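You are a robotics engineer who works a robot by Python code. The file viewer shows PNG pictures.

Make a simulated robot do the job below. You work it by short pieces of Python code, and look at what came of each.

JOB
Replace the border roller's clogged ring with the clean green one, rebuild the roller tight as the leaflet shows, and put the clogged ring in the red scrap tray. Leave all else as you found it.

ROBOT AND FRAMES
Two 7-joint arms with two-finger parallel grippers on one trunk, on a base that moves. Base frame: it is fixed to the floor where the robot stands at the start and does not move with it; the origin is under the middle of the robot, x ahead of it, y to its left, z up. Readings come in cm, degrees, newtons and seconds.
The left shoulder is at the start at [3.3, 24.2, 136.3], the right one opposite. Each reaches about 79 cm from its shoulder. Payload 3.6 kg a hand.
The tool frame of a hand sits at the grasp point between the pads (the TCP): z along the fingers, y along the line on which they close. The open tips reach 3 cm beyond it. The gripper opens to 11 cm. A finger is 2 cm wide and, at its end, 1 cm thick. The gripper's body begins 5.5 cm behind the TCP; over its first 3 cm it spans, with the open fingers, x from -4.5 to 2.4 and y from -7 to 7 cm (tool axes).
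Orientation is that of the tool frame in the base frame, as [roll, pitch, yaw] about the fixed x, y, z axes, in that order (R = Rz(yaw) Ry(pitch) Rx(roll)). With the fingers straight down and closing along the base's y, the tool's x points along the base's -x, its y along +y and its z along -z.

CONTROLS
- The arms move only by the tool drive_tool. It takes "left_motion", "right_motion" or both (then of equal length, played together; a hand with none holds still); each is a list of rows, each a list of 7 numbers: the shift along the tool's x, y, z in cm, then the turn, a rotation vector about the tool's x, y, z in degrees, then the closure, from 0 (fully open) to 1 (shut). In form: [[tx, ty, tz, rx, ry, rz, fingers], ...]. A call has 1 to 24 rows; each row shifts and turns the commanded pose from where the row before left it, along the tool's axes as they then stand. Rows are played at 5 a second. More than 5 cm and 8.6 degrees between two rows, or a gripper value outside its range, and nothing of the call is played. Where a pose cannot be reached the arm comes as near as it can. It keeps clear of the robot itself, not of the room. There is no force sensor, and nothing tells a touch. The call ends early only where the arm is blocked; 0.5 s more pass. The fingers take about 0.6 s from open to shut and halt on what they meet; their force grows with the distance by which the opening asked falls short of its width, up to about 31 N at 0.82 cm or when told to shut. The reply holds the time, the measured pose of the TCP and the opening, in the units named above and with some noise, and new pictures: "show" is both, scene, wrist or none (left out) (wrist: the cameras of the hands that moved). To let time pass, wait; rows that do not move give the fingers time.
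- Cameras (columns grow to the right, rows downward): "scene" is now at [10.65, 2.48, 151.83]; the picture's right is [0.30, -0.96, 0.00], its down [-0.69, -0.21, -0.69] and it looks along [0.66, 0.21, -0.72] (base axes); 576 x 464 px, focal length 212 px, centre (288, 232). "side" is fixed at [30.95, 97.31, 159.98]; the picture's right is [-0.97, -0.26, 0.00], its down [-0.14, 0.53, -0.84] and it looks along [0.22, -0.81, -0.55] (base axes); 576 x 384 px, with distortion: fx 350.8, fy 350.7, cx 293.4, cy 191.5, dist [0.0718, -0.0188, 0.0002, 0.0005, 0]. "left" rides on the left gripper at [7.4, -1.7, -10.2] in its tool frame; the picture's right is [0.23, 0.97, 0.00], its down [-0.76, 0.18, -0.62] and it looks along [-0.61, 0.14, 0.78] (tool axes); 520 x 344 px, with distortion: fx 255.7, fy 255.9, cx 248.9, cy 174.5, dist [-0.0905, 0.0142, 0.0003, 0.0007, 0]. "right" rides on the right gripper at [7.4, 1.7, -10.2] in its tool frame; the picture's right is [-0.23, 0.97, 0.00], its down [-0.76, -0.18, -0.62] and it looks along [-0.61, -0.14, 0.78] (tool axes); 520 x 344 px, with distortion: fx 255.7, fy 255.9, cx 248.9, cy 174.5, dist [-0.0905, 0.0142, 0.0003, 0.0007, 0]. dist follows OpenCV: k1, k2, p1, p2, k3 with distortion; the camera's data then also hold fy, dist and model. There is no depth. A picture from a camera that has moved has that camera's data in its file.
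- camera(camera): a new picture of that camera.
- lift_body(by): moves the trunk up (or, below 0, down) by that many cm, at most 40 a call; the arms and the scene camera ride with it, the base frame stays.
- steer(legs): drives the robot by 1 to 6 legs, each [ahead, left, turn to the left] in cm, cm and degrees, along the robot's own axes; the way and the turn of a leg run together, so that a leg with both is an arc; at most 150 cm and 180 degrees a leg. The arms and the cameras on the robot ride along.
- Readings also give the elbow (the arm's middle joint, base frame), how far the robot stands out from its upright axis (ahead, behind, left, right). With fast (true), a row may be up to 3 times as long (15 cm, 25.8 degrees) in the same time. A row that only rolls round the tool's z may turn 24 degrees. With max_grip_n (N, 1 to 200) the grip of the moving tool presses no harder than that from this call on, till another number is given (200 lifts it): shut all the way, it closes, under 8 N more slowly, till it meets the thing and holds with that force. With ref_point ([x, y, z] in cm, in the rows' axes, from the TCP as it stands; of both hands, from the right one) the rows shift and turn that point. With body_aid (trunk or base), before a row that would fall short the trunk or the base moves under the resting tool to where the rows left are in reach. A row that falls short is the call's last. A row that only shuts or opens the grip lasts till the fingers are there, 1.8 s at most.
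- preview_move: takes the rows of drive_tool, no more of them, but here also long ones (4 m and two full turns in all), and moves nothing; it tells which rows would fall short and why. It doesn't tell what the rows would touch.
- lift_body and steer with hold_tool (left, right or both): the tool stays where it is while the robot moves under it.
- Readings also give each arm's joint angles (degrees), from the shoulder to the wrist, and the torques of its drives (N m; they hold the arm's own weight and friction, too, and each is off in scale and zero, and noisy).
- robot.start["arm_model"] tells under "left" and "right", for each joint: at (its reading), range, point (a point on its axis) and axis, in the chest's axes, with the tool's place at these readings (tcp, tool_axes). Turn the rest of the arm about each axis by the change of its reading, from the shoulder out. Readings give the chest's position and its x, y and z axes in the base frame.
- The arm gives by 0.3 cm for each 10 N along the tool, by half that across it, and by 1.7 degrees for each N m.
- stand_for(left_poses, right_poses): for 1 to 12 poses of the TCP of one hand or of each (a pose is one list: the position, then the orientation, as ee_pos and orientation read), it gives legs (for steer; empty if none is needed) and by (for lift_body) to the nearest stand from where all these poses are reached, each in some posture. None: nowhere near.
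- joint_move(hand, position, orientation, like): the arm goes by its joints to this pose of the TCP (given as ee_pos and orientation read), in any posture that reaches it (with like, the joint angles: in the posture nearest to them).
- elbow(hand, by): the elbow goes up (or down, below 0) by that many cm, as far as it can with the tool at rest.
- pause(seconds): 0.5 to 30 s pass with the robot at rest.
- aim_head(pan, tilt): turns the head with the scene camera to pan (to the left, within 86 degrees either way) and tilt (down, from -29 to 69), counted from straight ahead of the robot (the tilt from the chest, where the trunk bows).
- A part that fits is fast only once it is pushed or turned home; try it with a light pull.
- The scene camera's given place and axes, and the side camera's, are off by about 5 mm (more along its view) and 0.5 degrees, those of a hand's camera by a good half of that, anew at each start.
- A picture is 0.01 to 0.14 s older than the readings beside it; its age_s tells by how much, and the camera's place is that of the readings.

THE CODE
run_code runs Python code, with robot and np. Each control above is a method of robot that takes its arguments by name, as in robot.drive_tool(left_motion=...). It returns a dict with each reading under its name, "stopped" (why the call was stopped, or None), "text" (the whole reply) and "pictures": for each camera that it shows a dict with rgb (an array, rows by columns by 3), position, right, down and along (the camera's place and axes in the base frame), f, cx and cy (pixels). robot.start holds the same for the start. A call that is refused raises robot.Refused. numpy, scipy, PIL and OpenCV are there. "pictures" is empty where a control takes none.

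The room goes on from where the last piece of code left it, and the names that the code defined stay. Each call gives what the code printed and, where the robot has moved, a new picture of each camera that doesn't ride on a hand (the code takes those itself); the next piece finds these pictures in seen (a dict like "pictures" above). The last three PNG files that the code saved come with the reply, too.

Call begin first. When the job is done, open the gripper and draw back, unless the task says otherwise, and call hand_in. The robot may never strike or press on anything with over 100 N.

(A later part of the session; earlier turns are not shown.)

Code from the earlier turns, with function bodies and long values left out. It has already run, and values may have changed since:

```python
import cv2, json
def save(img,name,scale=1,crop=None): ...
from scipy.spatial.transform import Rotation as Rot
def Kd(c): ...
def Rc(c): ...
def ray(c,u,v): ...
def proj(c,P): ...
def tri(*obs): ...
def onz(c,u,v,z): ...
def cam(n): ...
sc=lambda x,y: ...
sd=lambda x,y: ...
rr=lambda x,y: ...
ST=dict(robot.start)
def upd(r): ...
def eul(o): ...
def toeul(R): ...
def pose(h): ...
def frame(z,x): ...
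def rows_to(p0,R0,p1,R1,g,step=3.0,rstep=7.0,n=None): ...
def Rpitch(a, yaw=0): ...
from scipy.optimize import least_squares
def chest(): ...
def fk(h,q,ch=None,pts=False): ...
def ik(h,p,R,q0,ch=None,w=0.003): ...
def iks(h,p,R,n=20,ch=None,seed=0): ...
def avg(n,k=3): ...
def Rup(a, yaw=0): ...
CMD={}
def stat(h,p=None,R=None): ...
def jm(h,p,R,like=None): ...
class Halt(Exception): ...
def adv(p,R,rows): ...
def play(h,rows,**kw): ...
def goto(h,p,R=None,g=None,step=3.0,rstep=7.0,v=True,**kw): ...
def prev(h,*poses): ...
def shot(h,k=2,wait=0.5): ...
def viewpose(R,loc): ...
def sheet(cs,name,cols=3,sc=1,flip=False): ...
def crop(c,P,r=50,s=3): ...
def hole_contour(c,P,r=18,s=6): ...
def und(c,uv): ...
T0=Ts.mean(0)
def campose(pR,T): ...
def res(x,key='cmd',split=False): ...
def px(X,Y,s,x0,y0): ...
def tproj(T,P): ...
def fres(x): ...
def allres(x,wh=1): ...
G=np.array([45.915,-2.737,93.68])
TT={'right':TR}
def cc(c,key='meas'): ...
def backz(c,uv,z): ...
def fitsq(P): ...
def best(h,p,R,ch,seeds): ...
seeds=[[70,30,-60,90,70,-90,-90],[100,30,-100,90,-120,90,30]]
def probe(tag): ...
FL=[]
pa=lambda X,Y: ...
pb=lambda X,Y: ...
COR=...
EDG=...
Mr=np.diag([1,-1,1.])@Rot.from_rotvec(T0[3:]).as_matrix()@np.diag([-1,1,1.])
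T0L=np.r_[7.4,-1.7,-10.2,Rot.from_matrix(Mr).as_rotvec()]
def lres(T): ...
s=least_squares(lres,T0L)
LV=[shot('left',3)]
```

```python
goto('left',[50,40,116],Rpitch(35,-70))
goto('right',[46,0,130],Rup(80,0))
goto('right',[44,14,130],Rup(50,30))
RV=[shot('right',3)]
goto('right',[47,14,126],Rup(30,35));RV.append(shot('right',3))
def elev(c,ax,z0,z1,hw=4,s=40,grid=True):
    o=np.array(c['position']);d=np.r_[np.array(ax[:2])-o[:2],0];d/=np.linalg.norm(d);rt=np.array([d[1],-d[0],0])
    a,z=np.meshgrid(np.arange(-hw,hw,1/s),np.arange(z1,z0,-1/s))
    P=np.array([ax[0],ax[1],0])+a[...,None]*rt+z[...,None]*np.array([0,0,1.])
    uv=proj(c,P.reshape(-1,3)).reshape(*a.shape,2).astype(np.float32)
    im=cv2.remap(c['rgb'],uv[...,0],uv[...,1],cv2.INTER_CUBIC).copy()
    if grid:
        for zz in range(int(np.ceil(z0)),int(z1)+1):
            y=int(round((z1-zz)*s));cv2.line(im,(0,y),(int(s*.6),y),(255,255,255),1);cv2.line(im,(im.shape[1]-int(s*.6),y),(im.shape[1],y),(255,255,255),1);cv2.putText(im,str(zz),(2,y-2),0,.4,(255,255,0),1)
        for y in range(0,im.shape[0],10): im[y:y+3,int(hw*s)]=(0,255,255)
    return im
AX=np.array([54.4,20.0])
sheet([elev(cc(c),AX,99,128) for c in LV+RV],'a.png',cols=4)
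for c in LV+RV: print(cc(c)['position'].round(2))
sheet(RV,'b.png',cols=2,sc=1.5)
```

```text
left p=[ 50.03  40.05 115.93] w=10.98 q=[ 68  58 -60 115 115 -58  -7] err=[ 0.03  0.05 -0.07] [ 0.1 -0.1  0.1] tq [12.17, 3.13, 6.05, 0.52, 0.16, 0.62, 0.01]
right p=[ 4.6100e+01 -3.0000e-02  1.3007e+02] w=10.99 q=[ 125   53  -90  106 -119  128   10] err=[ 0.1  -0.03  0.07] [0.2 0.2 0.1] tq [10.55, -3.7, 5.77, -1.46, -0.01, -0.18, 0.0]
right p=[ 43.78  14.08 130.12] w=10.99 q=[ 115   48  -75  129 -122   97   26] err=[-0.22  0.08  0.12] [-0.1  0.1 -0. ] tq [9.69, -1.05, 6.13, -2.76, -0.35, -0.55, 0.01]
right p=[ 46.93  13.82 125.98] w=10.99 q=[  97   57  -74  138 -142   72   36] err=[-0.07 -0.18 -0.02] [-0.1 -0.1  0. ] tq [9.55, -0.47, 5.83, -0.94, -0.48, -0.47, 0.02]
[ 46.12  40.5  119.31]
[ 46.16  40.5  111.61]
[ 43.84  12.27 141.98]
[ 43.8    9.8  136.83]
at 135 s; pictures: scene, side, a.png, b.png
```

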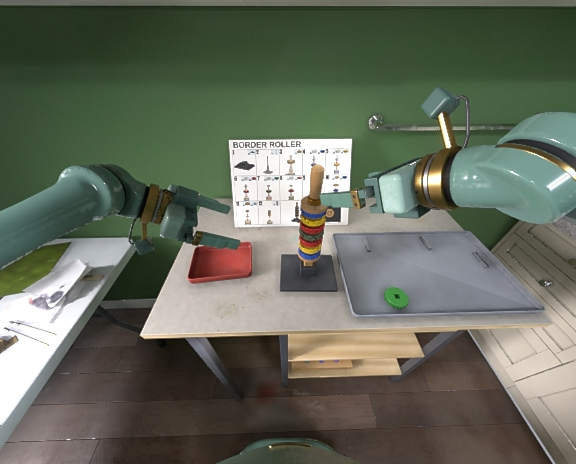

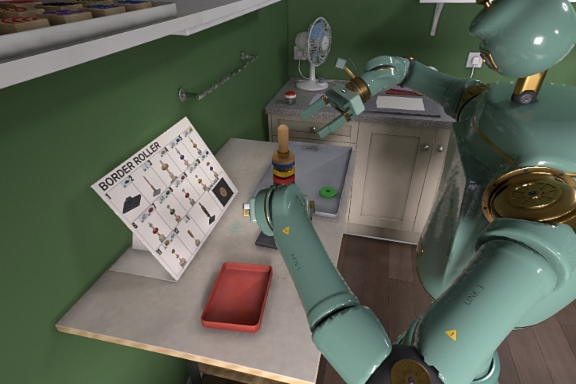

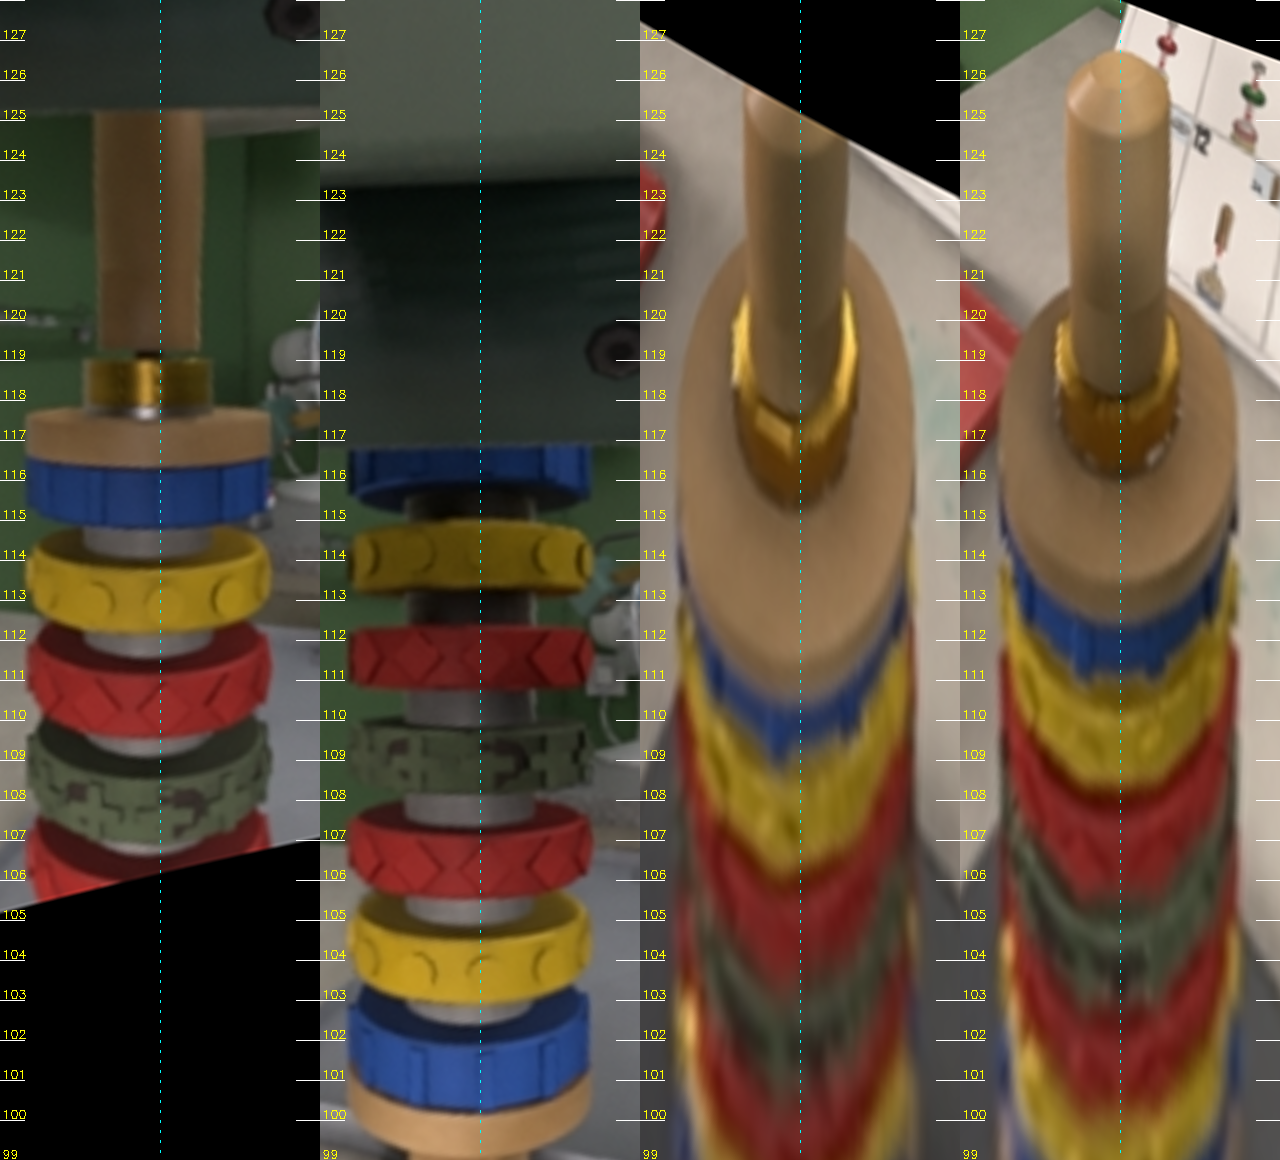

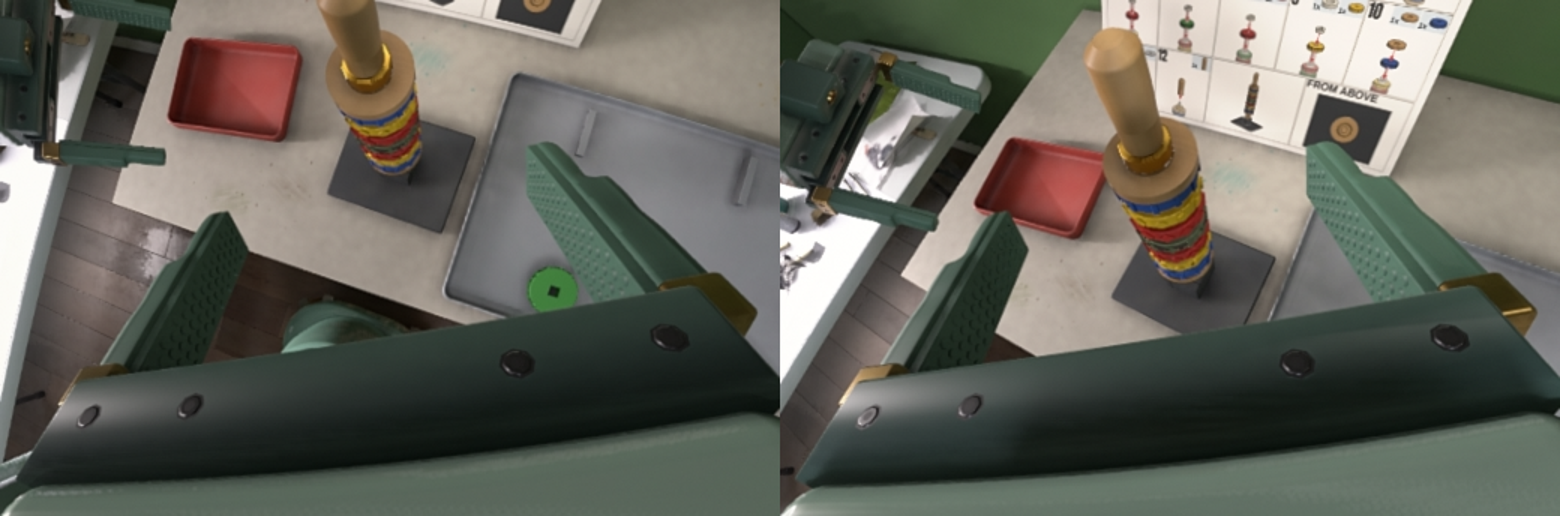

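```python
AX=np.array([54.6,20.23])
goto('right',[46,2,130],Rup(70,10))
ch=chest()
for dz in(0,-8):
    c2=(ch[0]+[0,0,dz],ch[1])
    for nm,p,R in[('hold',[54.6,21.5,96.5],Rup(25,-90)),('pre',[54.6,32,102],Rup(25,-90)),('holdx',[53.3,20.2,96.5],Rup(25,0))]:
        print(dz,nm,best('left',np.array(p,float),R,c2,[[60,30,-60,90,70,-70,170],[60,30,-60,90,70,-70,-170],[60,30,-60,90,-120,70,0]]))
    for nm,p,R in[('v120',[54.4,20,120],Rup(90,20)),('v130',[54.4,20,130],Rup(90,20))]:
        print(dz,nm,best('right',np.array(p,float),R,c2,seeds[1:]))
```

```text
right p=[ 46.02   2.01 130.07] w=10.99 q=[ 121   55  -84  114 -120  119   10] err=[0.02 0.01 0.07] [-0.2  0.4  0.2] tq [11.56, -3.52, 5.53, -1.82, -0.2, -0.23, 0.01]
0 hold [(np.float64(0.0), 35, [48, 12, -50, 66, 117, -68, 126]), (np.float64(0.0), 42, [67, 20, -89, 66, -51, 45, -98]), (np.float64(0.0), 41, [58, 18, -71, 66, -75, 54, -92])]
0 pre [(np.float64(0.0), 37, [47, 27, -44, 79, 126, -77, 133]), (np.float64(0.0), 27, [91, 33, -119, 79, -11, 46, -121]), (np.float64(0.0), 57, [59, 34, -65, 79, -75, 63, -92])]
0 holdx [(np.float64(7.1), 0, [0, -23, -18, 96, 0, -28, 172]), (np.float64(0.0), 24, [43, 2, -77, 88, 4, -97, -71]), (np.float64(1.0), 0, [103, -23, -146, 88, -164, 84, 122])]
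0 v120 [(np.float64(0.0), 36, [115, 14, -102, 74, -103, 108, 4])]
0 v130 [(np.float64(0.0), 32, [126, 9, -103, 62, -101, 121, -10])]
-8 hold [(np.float64(0.0), 35, [58, 20, -60, 77, 122, -62, 137]), (np.float64(0.0), 47, [80, 24, -96, 77, -44, 40, -89]), (np.float64(0.0), 45, [66, 23, -72, 77, -77, 52, -77])]
-8 pre [(np.float64(0.0), 30, [60, 34, -54, 86, 133, -72, 140]), (np.float64(0.7), 0, [44, -16, 17, 87, 123, -164, -172]), (np.float64(0.0), 57, [67, 38, -66, 86, -74, 64, -81])]
-8 holdx [(np.float64(8.3), 0, [1, -23, -21, 107, 2, -39, 172]), (np.float64(0.0), 25, [51, 2, -75, 98, 19, -111, -70]), (np.float64(0.0), 0, [114, -19, -139, 98, -164, 88, 118])]
-8 v120 [(np.float64(0.0), 33, [124, 10, -103, 65, -101, 118, -7])]
-8 v130 [(np.float64(0.0), 23, [133, 1, -108, 43, -103, 137, -30])]
at 137 s; pictures: scene, side
```

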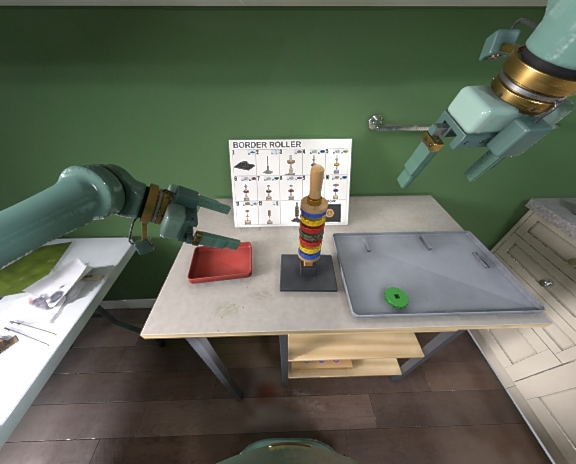

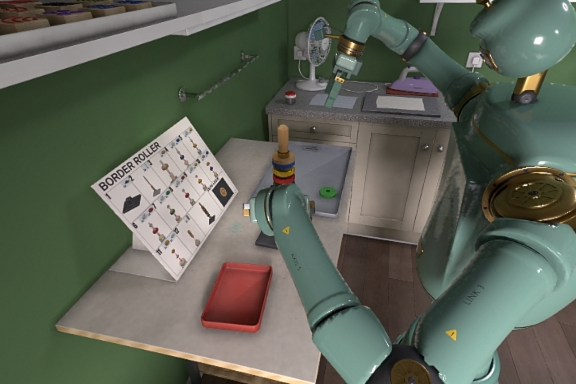

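```python
q,e=ik('left',np.array([53,40,114.]),Rup(25,-90),np.array([60,45,-54,100,130,-72,140.]));print(q.round(),e)
jm('left',[53,40,114],Rup(25,-90),q)
goto('left',[54.6,30,101],Rup(25,-90))
LV.append(shot('left',3));c=cc(LV[-1])
save(c['rgb'],'a.png',2.5)
save(elev(c,AX,90,106,hw=8,s=60),'b.png')
```

```text
[ 61.  47. -51.  91. 144. -78. 141.] 0.0011324427538790705
left p=[ 52.94  39.96 114.02] w=10.98 q=[ 61  47 -52  91 145 -77 139] err=[-0.06 -0.04  0.02] [-0.   0.1 -0.1] tq [15.55, 3.52, 5.63, 1.9, 0.58, 0.45, 0.04]
left p=[ 54.56  30.05 101.04] w=10.98 q=[ 53  29 -57  77 131 -67 126] err=[-0.04  0.05  0.04] [-0.  -0.1 -0.1] tq [16.25, 1.77, 4.76, 3.06, 0.56, 0.34, 0.11]
at 143 s; pictures: scene, side, a.png, b.png
```

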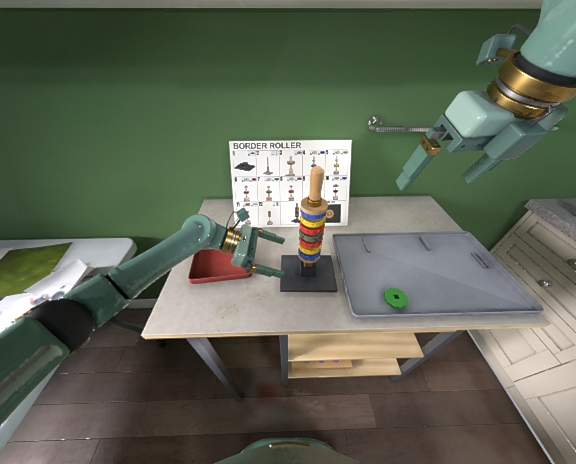

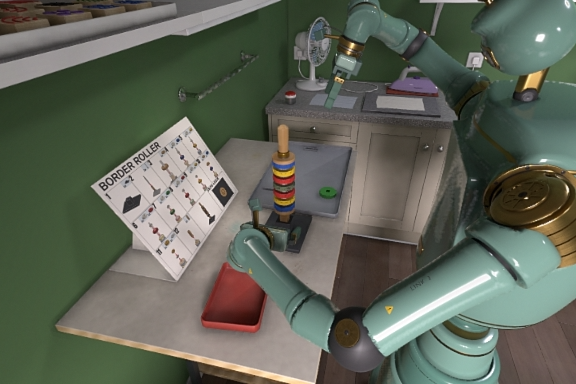

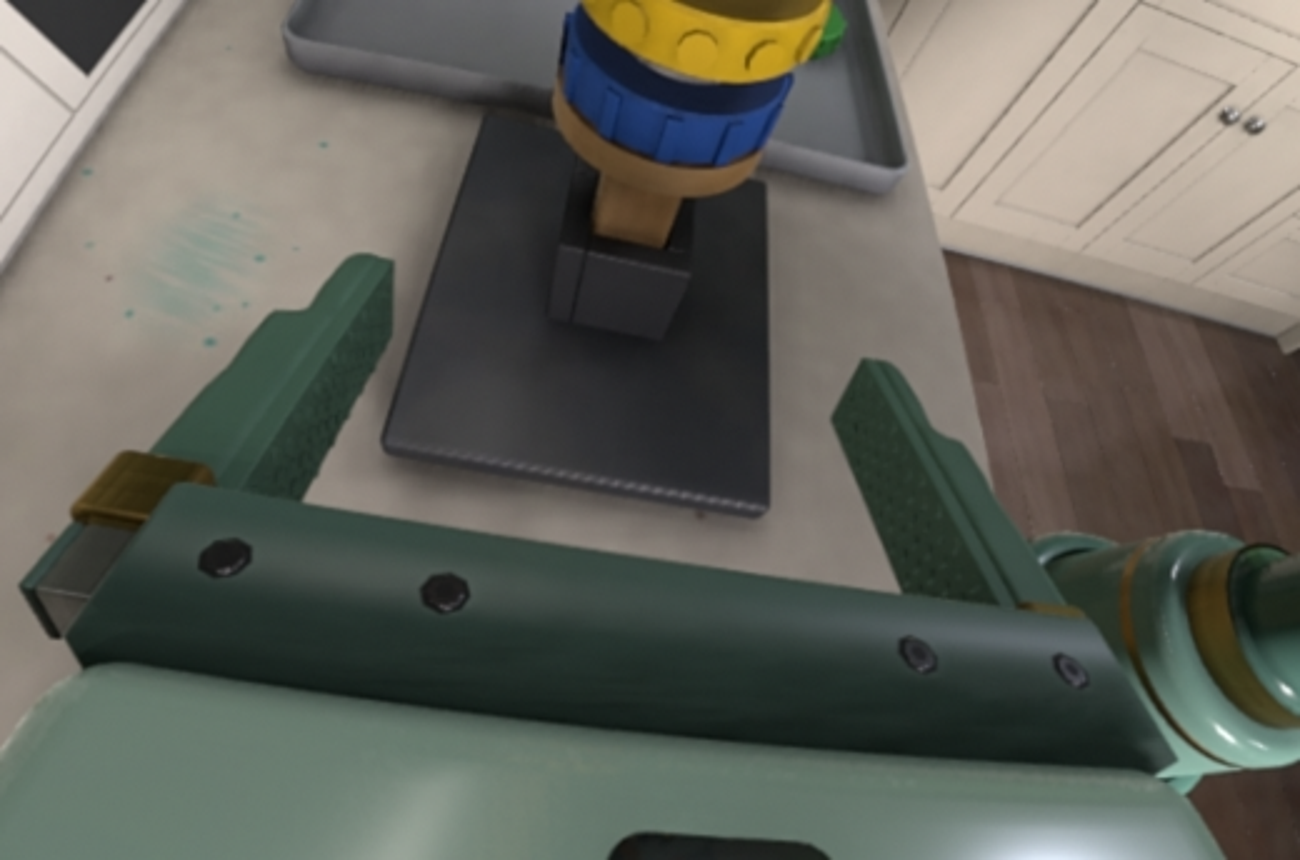

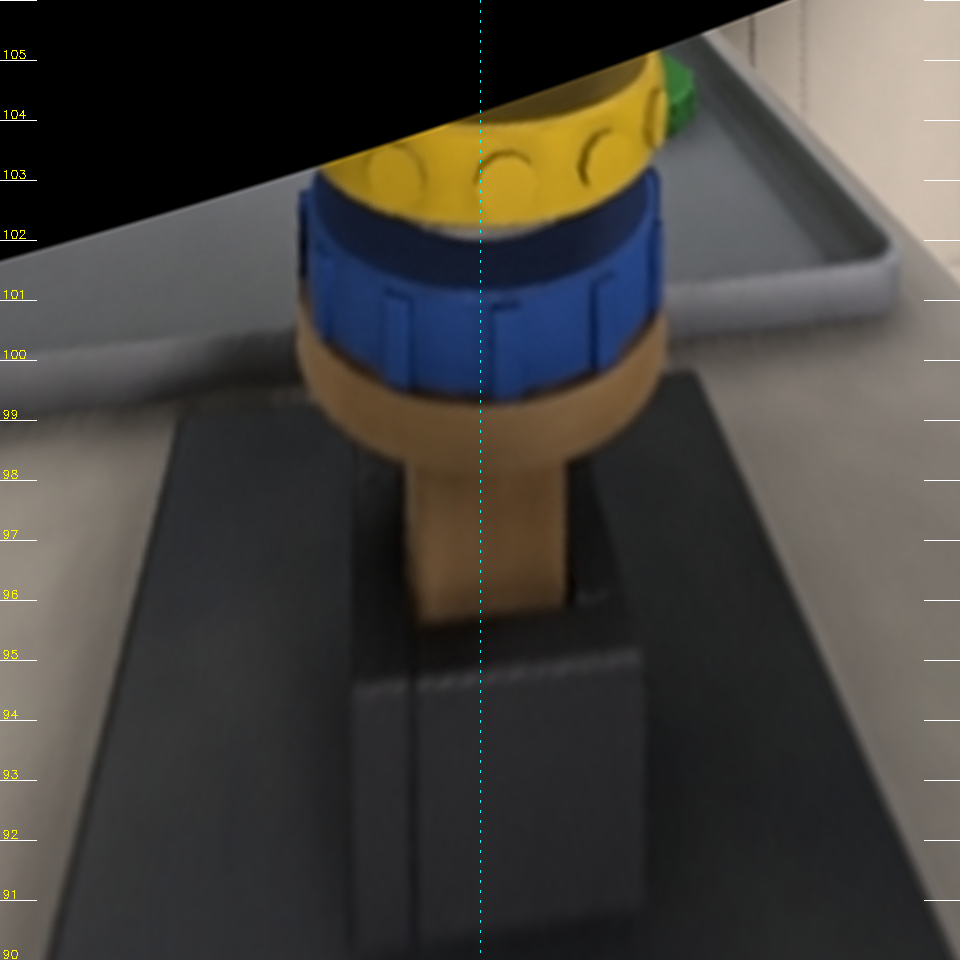

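```python
cl=cc(LV[-1]);cr=cc(RV[0])
l=lambda X,Y:(cl,*px(X,Y,2.5,0,0));r_=lambda X,Y:(cr,*px(X,Y,1.5,0,0))
print(tri(l(769,508),r_(328,191)),tri(l(766,182),r_(443,230)),tri(l(487,112),r_(476,137)))
for z in(93.0,93.2):
    print(z,[onz(*l(*p),z).round(2) for p in[(383,440),(769,508),(487,112),(766,182),(549,318),(659,338)]])
for z in(96.5,96.8,97.1):
    print(z,[onz(*l(*p),z).round(2) for p in[(560,246),(692,272),(593,235),(664,249)]])
```

```text
(array([48.49, 28.17, 93.43]), [0.19, 0.19]) (array([48.36, 12.41, 93.36]), [0.28, 0.28]) (array([60.9 , 12.29, 93.4 ]), [0.11, 0.11])
93.0 [array([61.06, 27.96, 93.  ]), array([48.14, 28.09, 93.  ]), array([60.87, 11.84, 93.  ]), array([47.96, 12.1 , 93.  ]), array([56.58, 22.11, 93.  ]), array([52.44, 22.03, 93.  ])]
93.2 [array([61.02, 28.04, 93.2 ]), array([48.22, 28.17, 93.2 ]), array([60.83, 12.09, 93.2 ]), array([48.05, 12.35, 93.2 ]), array([56.58, 22.26, 93.2 ]), array([52.48, 22.18, 93.2 ])]
96.5 [array([56.65, 21.81, 96.5 ]), array([52.26, 21.71, 96.5 ]), array([55.67, 21.05, 96.5 ]), array([53.26, 20.98, 96.5 ])]
96.8 [array([56.65, 22.08, 96.8 ]), array([52.34, 21.98, 96.8 ]), array([55.68, 21.33, 96.8 ]), array([53.33, 21.27, 96.8 ])]
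97.1 [array([56.65, 22.36, 97.1 ]), array([52.43, 22.26, 97.1 ]), array([55.7 , 21.62, 97.1 ]), array([53.39, 21.56, 97.1 ])]
at 143 s; pictures: none, as the robot has not moved
```

```python
HOLD=(np.array([54.55,21.6,96.8]),Rup(25,-90.4))
def grip(h,g,n=None,rows=2):
    kw={} if n is None else {'max_grip_n':n}
    play(h,[[0,0,0,0,0,0,g]]*rows,**kw);return ST[h+'_gripper_width']
def gw(w): return float(np.clip(1-w/11.0,0,1))
goto('left',[54.55,26,98],HOLD[1],g=gw(7))
goto('left',*HOLD,step=1.5)
c=shot('left',2);save(c['rgb'],'a.png',2)
goto('right',[50,12,134],Rup(90,20))
goto('right',[*AX,131.5],Rup(90,20))
c=shot('right',2);save(c['rgb'],'b.png',2)
```

```text
left p=[54.42 26.05 98.01] w=6.98 q=[ 52  22 -58  71 128 -64 123] err=[-0.13  0.05  0.01] [-0.1  0.1  0.1] tq [15.57, 1.48, 4.37, 4.19, 0.44, 0.4, 0.08]
left p=[54.55 21.63 96.9 ] w=6.98 q=[ 52  16 -60  66 124 -61 122] err=[0.   0.03 0.1 ] [-0.1  0.   0.3] tq [16.54, -0.14, 3.64, 4.22, 0.43, 0.41, 0.1]
right p=[ 49.98  11.95 133.89] w=10.99 q=[ 127   26  -94   79 -112  133  -13] err=[-0.02 -0.05 -0.11] [-0.2 -0.2 -0.2] tq [13.8, -0.87, 5.8, -1.93, 0.02, -0.07, 0.01]
right p=[ 54.67  20.11 131.4 ] w=10.99 q=[ 122    9  -95   59 -112  129  -14] err=[ 0.07 -0.12 -0.1 ] [-0.1  0.1 -0.4] tq [14.86, 1.8, 5.44, -1.61, 0.05, -0.02, 0.07]
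at 149 s; pictures: scene, side, a.png, b.png
```

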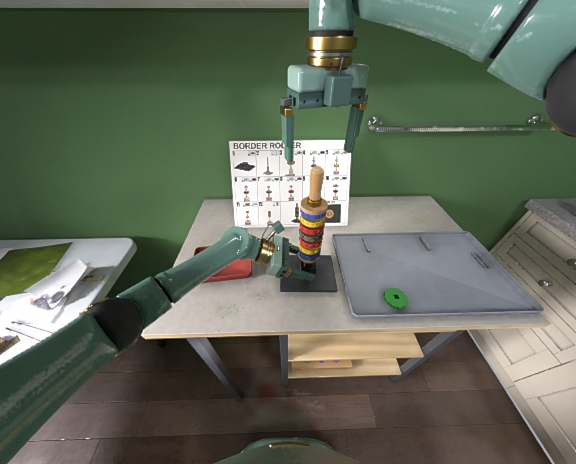

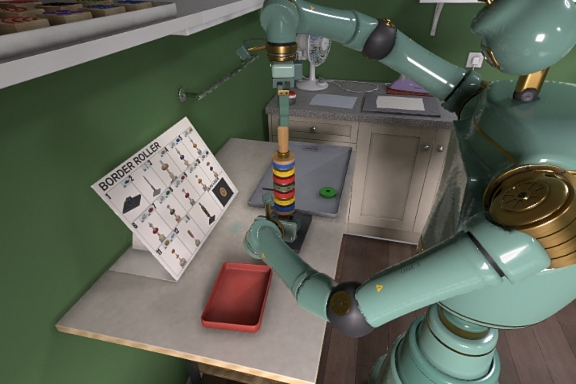

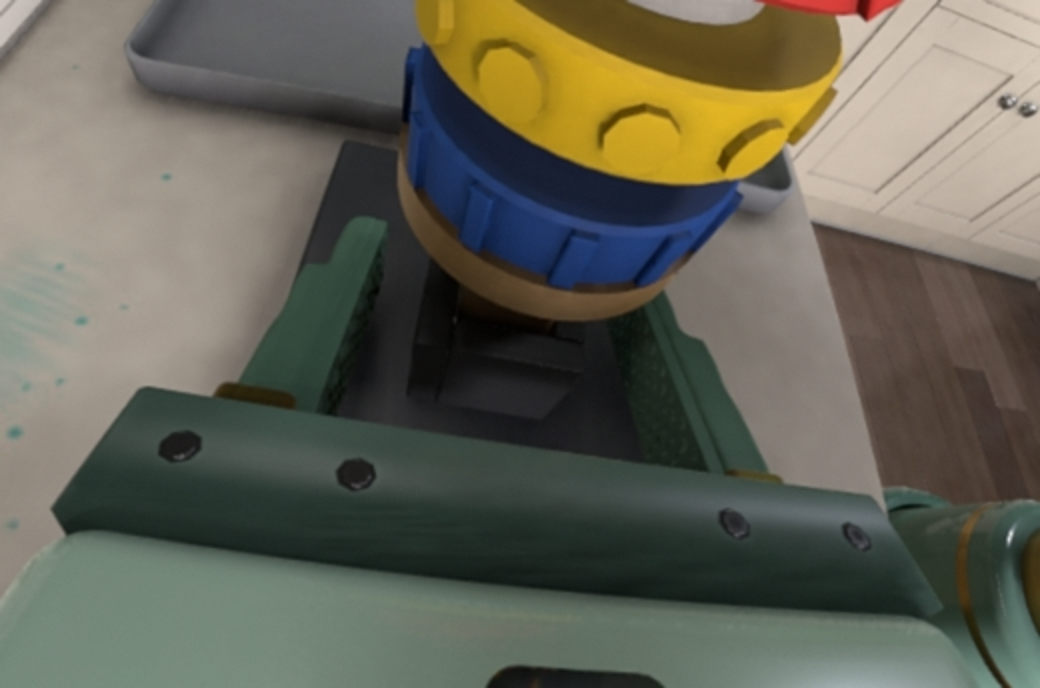

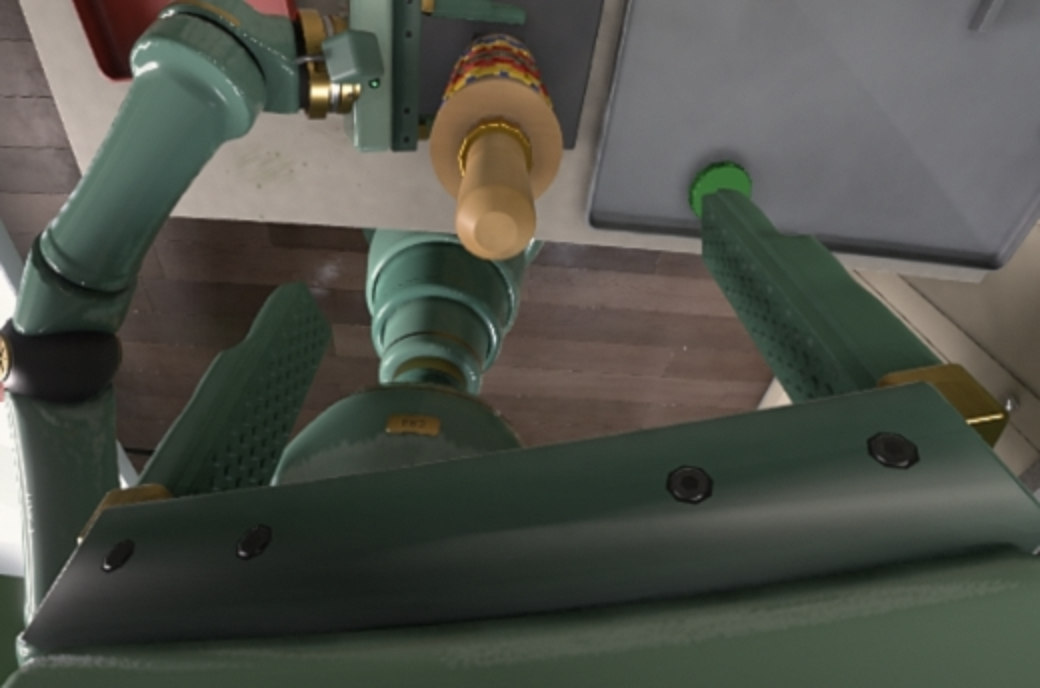

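```python
print(grip('left',1,7,3));print(grip('left',1,200,3));stat('left')
def topv(c,ctr,z,hw=4,s=50,circ=(),cen=None):
    # picture up = +x, left = +y
    a,b=np.meshgrid(np.arange(hw,-hw,-1/s),np.arange(hw,-hw,-1/s))
    P=np.stack([ctr[0]+b,ctr[1]+a,np.full_like(a,z)],-1)
    uv=proj(c,P.reshape(-1,3)).reshape(*a.shape,2).astype(np.float32)
    im=cv2.remap(c['rgb'],uv[...,0],uv[...,1],cv2.INTER_CUBIC).copy()
    cen=ctr if cen is None else cen
    X=(hw-(cen[1]-ctr[1]))*s;Y=(hw-(cen[0]-ctr[0]))*s
    for r in circ:
        for t in np.arange(0,6.28,.2): cv2.circle(im,(int(round(X+r*s*np.cos(t))),int(round(Y+r*s*np.sin(t)))),1,(0,255,255),-1)
    if len(circ): cv2.drawMarker(im,(int(round(X)),int(round(Y))),(255,0,255),cv2.MARKER_CROSS,10)
    return im
def Rv(y): return Rup(90,y)
def spin(h,y0,y1,p0,p1,g,rs=20,**kw):
    n=max(1,int(np.ceil(abs(y1-y0)/rs)))
    rows=[[0,0,-(p1[2]-p0[2])/n,0,0,-(y1-y0)/n,g] for i in range(n)]
    return play(h,rows,**kw)
goto('right',[*AX,124],Rv(20),step=2)
HV=[shot('right',2)]
y=20
for y1 in(-70,-130,110,170):
    spin('right',y,y1,[0,0,0],[0,0,0],0);y=y1;stat('right');HV.append(shot('right',2))
sheet([topv(cc(c,'cmd'),AX,117.8,circ=(3.0,)) for c in HV],'a.png',cols=3)
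```

```text
4.31
4.31
left p=[54.59 21.62 97.06] w=4.31 q=[ 52  16 -60  66 125 -61 122] err=[0.04 0.02 0.26] [-0.2 -0.  -0.1] tq [14.97, -0.2, 3.06, 3.56, 0.4, -0.22, 0.08]
right p=[ 54.53  20.1  124.03] w=10.99 q=[ 114   13  -93   71 -114  120   -3] err=[-0.07 -0.13  0.03] [-0.1 -0.1 -0.3] tq [16.21, 1.83, 6.5, -1.26, 0.16, -0.02, 0.07]
right p=[ 54.65  20.22 124.02] w=10.99 q=[ 108   13  -84   70 -127  129   83] err=[ 0.05 -0.01  0.02] [ 0.2  0.1 -0.5] tq [16.15, 0.34, 6.31, -0.06, 0.11, 0.06, -0.01]
right p=[ 54.65  20.24 124.06] w=10.99 q=[ 104   12  -78   70 -136  136  139] err=[0.05 0.01 0.06] [ 0.4 -0.  -0.3] tq [16.34, -0.05, 6.06, 0.34, 0.02, 0.08, -0.02]
right p=[ 54.67  20.16 123.83] w=10.99 q=[ 119   12 -101   70 -103  114  -92] err=[ 0.07 -0.07 -0.17] [-0.2 -0.2  0.3] tq [15.68, 1.01, 6.43, -1.97, 0.02, 0.05, 0.07]
right p=[ 54.81  20.26 123.97] w=10.99 q=[ 121   12 -104   70  -99  111 -151] err=[ 0.21  0.03 -0.03] [-0.  -0.1  0.1] tq [15.88, 1.85, 6.28, -1.57, 0.16, 0.14, 0.01]
at 163 s; pictures: scene, side, a.png
```

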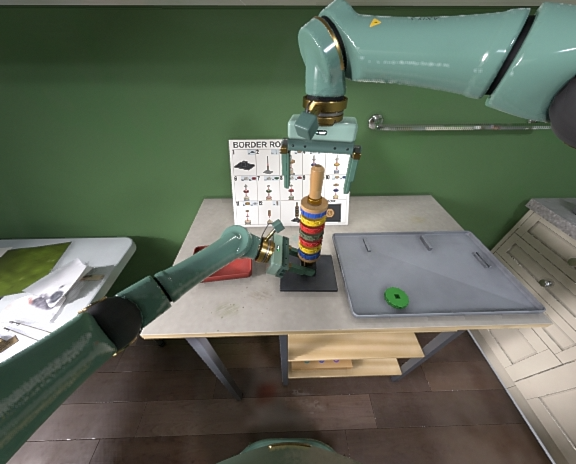

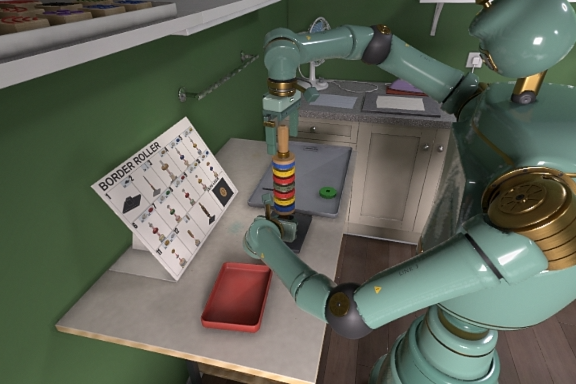

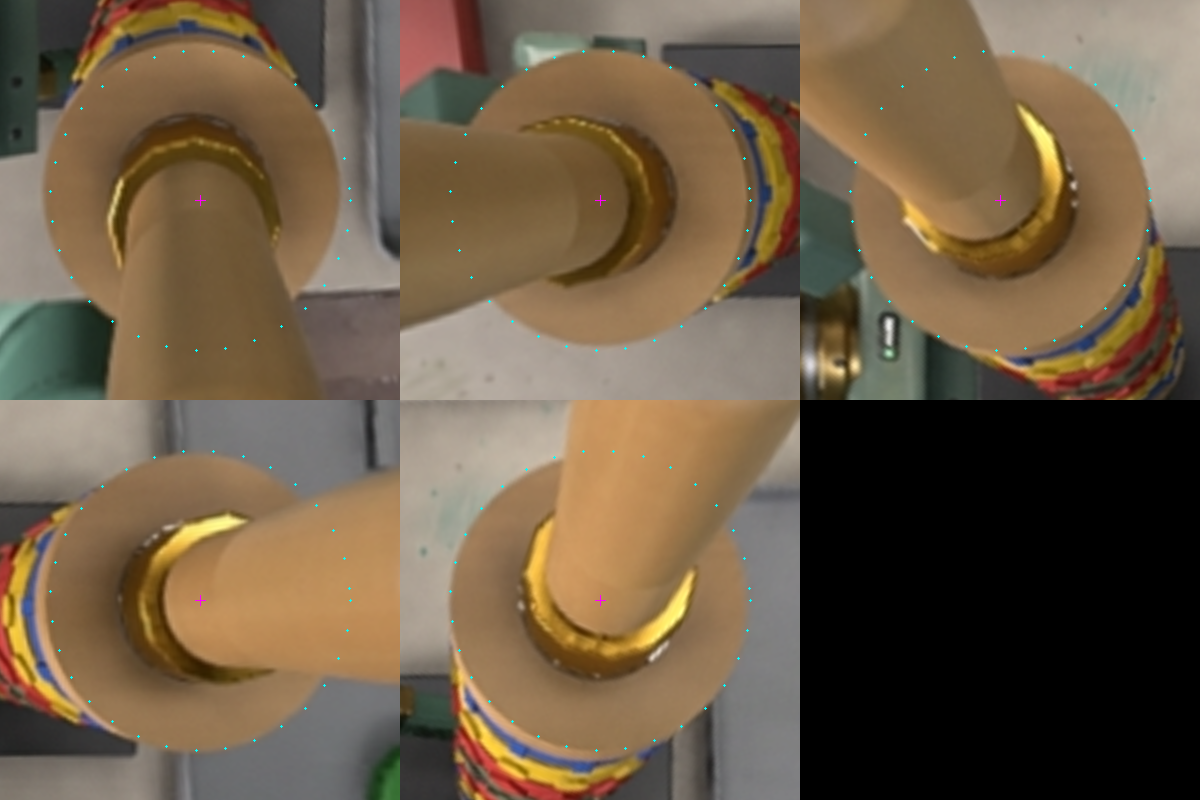

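```python
AX=np.array([54.62,20.27])
spin('right',170,-135,[0,0,0],[0,0,0],0);goto('right',[*AX,123.5],Rv(-135),g=gw(5))
H0=shot('right',3)
print('w',grip('right',1,7,3));stat('right');print('w',grip('right',1,200,2));stat('right')
for k in range(6):
    spin('right',0,10,[0,0,0],[0,0,0.005],1);stat('right');print('   L',ST['left_joint torques'])
H1=shot('right',3)
sheet([H0,H1],'a.png',cols=2,sc=1.5)
```

```text
right p=[ 54.77  20.28 123.48] w=5.06 q=[ 105   12  -80   70 -134  133  146] err=[ 0.15  0.01 -0.02] [ 0.1  0.1 -0.1] tq [16.68, 0.0, 5.76, -0.27, 0.15, 0.16, -0.04]
w 2.59
right p=[ 54.73  20.29 123.44] w=2.59 q=[ 105   12  -80   71 -134  133  146] err=[ 0.11  0.02 -0.06] [ 0.1 -0.1 -0.1] tq [16.72, 0.0, 6.81, 0.06, 0.01, -0.02, -0.04]
w 2.55
right p=[ 54.75  20.29 123.44] w=2.55 q=[ 105   12  -80   71 -134  133  146] err=[ 0.13  0.02 -0.06] [ 0.1 -0.  -0.1] tq [17.07, 0.29, 6.61, -0.29, 0.12, 0.05, -0.02]
right p=[ 54.73  20.29 123.44] w=2.55 q=[ 106   12  -81   70 -131  132  137] err=[ 0.11  0.02 -0.06] [ 0.1  0.  -0.2] tq [16.42, 0.52, 5.99, 0.08, 0.19, -0.15, -0.1]
   L [16.33, -0.75, 3.89, 4.86, 0.65, 0.5, 0.13]
right p=[ 54.62  20.36 123.47] w=2.55 q=[ 106   12  -82   70 -129  130  128] err=[ 0.    0.09 -0.04] [ 0.   0.1 -0.6] tq [17.39, 1.41, 7.08, 0.02, 0.16, -0.03, -0.1]
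   L [16.38, -0.27, 4.41, 4.64, 0.61, 0.46, 0.11]
right p=[ 54.72  20.18 123.54] w=2.55 q=[ 107   13  -84   70 -127  129  118] err=[ 0.1  -0.09  0.03] [-0.   0.2 -0. ] tq [16.7, 0.73, 6.19, -0.91, 0.08, -0.05, -0.15]
   L [16.26, -0.5, 4.12, 4.65, 0.65, 0.48, 0.09]
right p=[ 54.69  20.17 123.55] w=2.55 q=[ 107   13  -83   70 -128  130  108] err=[ 0.07 -0.1   0.03] [-0.1  0.1 -0.2] tq [16.16, 0.22, 6.28, 0.12, 0.25, -0.06, -0.01]
   L [17.19, -0.68, 3.93, 4.36, 0.78, 0.19, -0.01]
right p=[ 54.48  20.39 123.43] w=2.55 q=[ 107   13  -84   71 -126  128   99] err=[-0.14  0.12 -0.09] [-0.2  0.1 -0.3] tq [16.65, 0.73, 6.05, 0.27, 0.42, 0.05, -0.12]
   L [16.55, -0.56, 4.25, 4.21, 0.82, 0.24, -0.02]
right p=[ 54.59  20.26 123.45] w=2.55 q=[ 108   13  -86   71 -124  127   89] err=[-0.03 -0.01 -0.08] [-0.3  0.2 -0. ] tq [16.6, 1.3, 6.57, 0.15, 0.15, 0.0, -0.09]
   L [16.62, -0.49, 4.28, 4.14, 0.82, 0.24, 0.04]
at 175 s; pictures: scene, side, a.png
```

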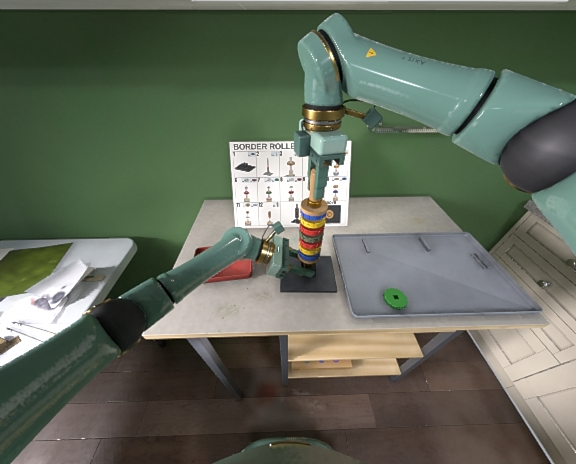

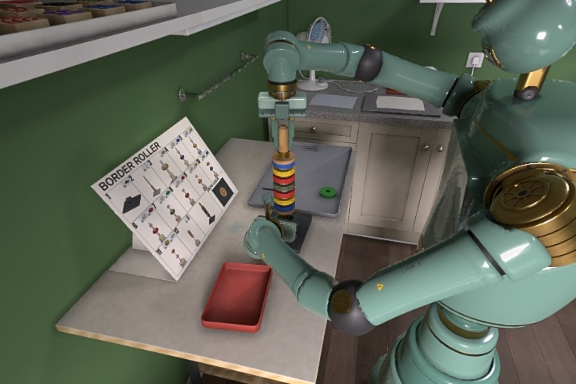

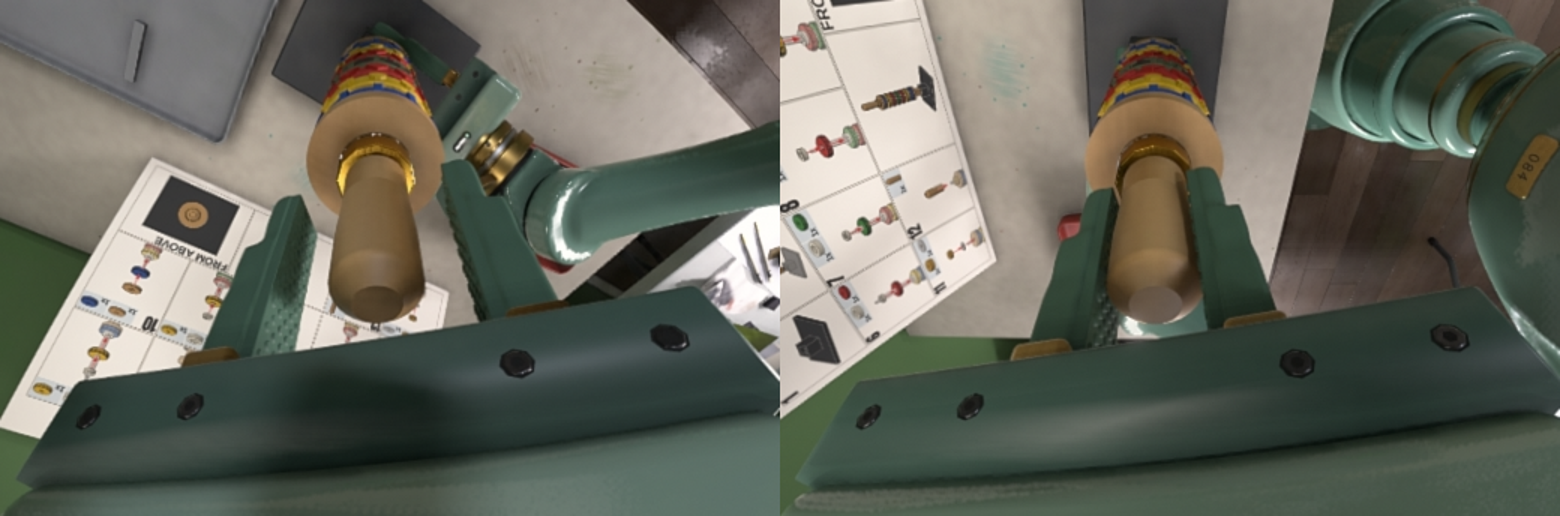

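```python
grip('right',1,14,2)
for k in range(4):
    spin('right',0,62.5,[0,0,0],[0,0,0.03],1,rs=16);stat('right')
grip('right',gw(5),None,3)
spin('right',175,-135,[0,0,0],[0,0,0],gw(5));goto('right',[*AX,123.5],Rv(-135))
H2=shot('right',3)
sheet([H0['rgb'][40:240,170:330],H2['rgb'][40:240,170:330]],'a.png',cols=2,sc=4)
sheet([elev(cc(c,'cmd'),AX,114,130,s=60) for c in(H0,H2)],'b.png',cols=2)
```

```text
right p=[ 54.55  20.28 123.46] w=2.57 q=[ 112   13  -92   71 -115  120   30] err=[-0.07  0.01 -0.1 ] [0.  0.2 0.2] tq [16.5, 0.16, 6.45, -1.58, 0.07, -0.09, -0.07]
right p=[ 54.58  20.3  123.47] w=2.58 q=[ 116   12  -97   70 -109  116  -32] err=[-0.04  0.03 -0.12] [-0.3  0.1 -0.1] tq [16.59, 0.29, 6.7, -1.01, 0.18, -0.09, -0.13]
right p=[ 54.6   20.25 123.55] w=2.59 q=[ 118   12 -101   70 -103  113  -93] err=[-0.02 -0.02 -0.07] [ 0.1  0.  -0.2] tq [16.7, 1.76, 6.0, -1.85, 0.13, 0.01, -0.03]
right p=[ 54.57  20.38 123.76] w=2.6 q=[ 120   12 -105   70  -99  110 -155] err=[-0.05  0.11  0.11] [-0.1  0.2 -0.2] tq [16.13, 0.25, 6.08, -2.94, 0.23, 0.01, -0.04]
right p=[ 54.62  20.18 123.57] w=4.99 q=[ 105   12  -80   71 -133  134  146] err=[ 0.   -0.09  0.07] [ 0.1 -0.1 -0.2] tq [16.05, 0.67, 6.43, 0.43, 0.13, -0.02, -0.1]
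at 186 s; pictures: scene, side, a.png, b.png
```

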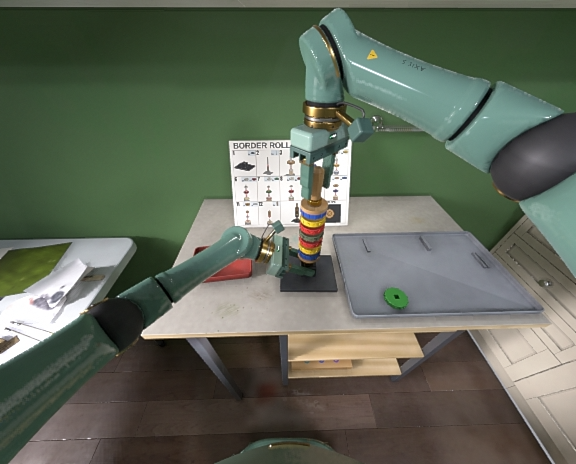

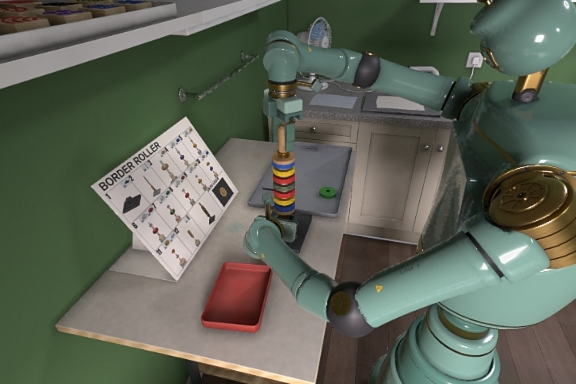

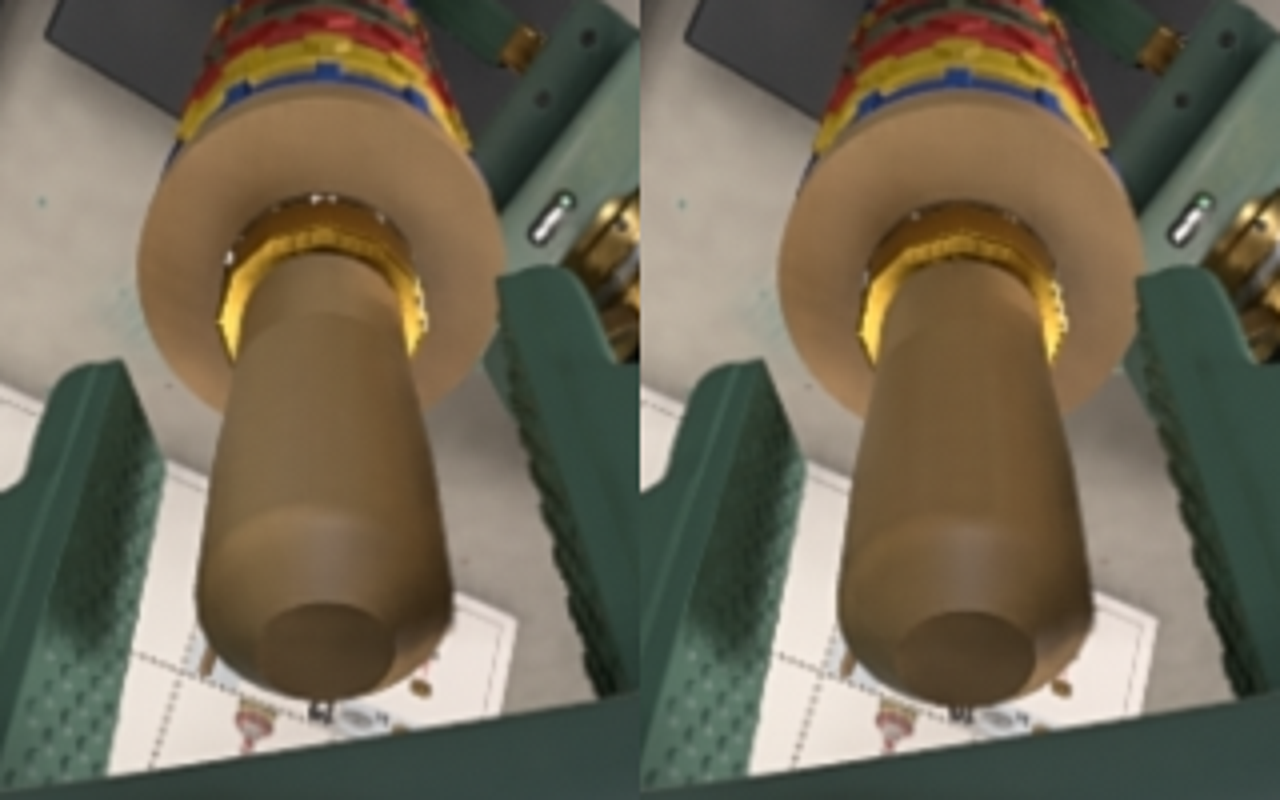

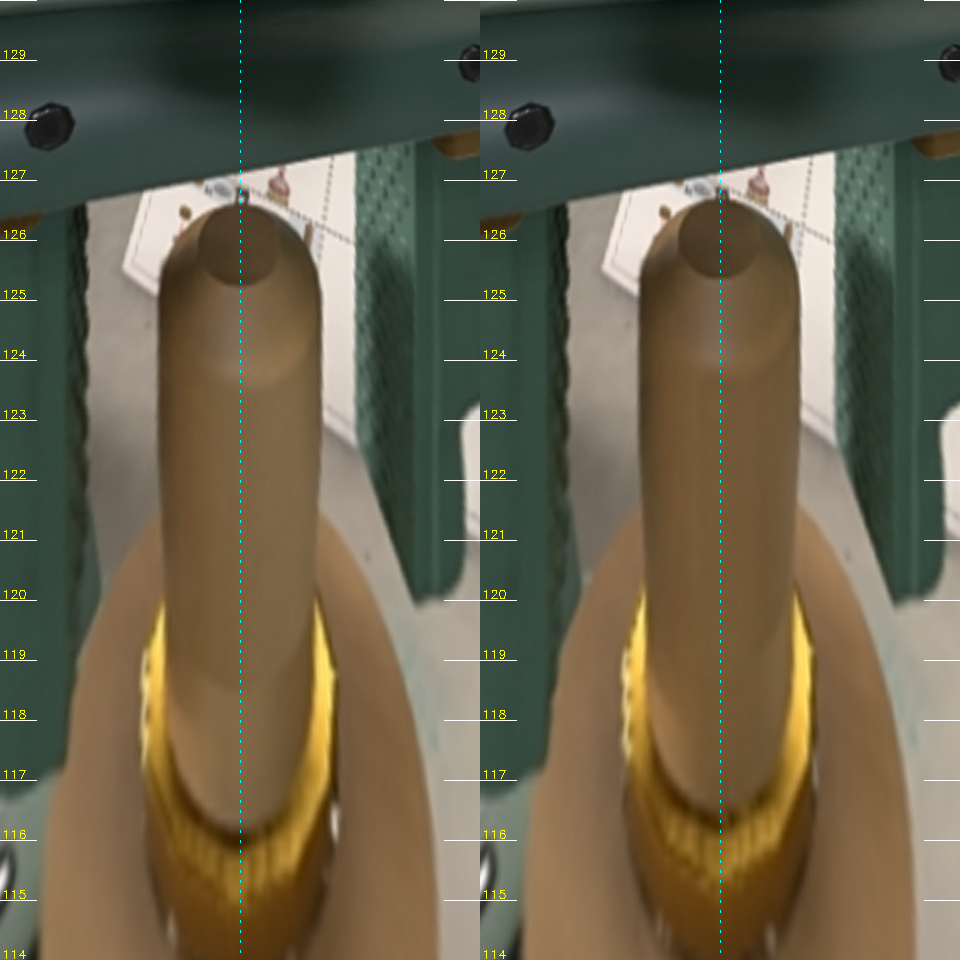

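```python
MON=(np.array([54.0,28.5,114.5]),Rup(-12,-80))
def left_release():
    grip('left',gw(7),None,3);goto('left',[54.55,27,99],HOLD[1],step=2,v=False);goto('left',[54.5,31,103],HOLD[1],g=0,v=False)
left_release()
prev('left',MON)
goto('left',*MON)
def mon(z0=115,z1=123,hw=4,s=80,k=2):
    c=shot('left',k,wait=0);MONS.append(c);return elev(cc(c,'cmd'),AX,z0,z1,hw=hw,s=s)
MONS=[]
upd(robot.pause(seconds=.5))
save(mon(),'a.png');save(MONS[-1]['rgb'],'b.png',2)
```

```text
every row is in reach
left p=[ 54.07  28.45 114.79] w=10.99 q=[ 38  24 -36  90 144 -52 113] err=[ 0.07 -0.05  0.29] [-0.  -0.   0.1] tq [13.54, 1.5, 3.92, 4.02, 0.6, 0.22, -0.01]
at 191 s; pictures: scene, side, a.png, b.png
```

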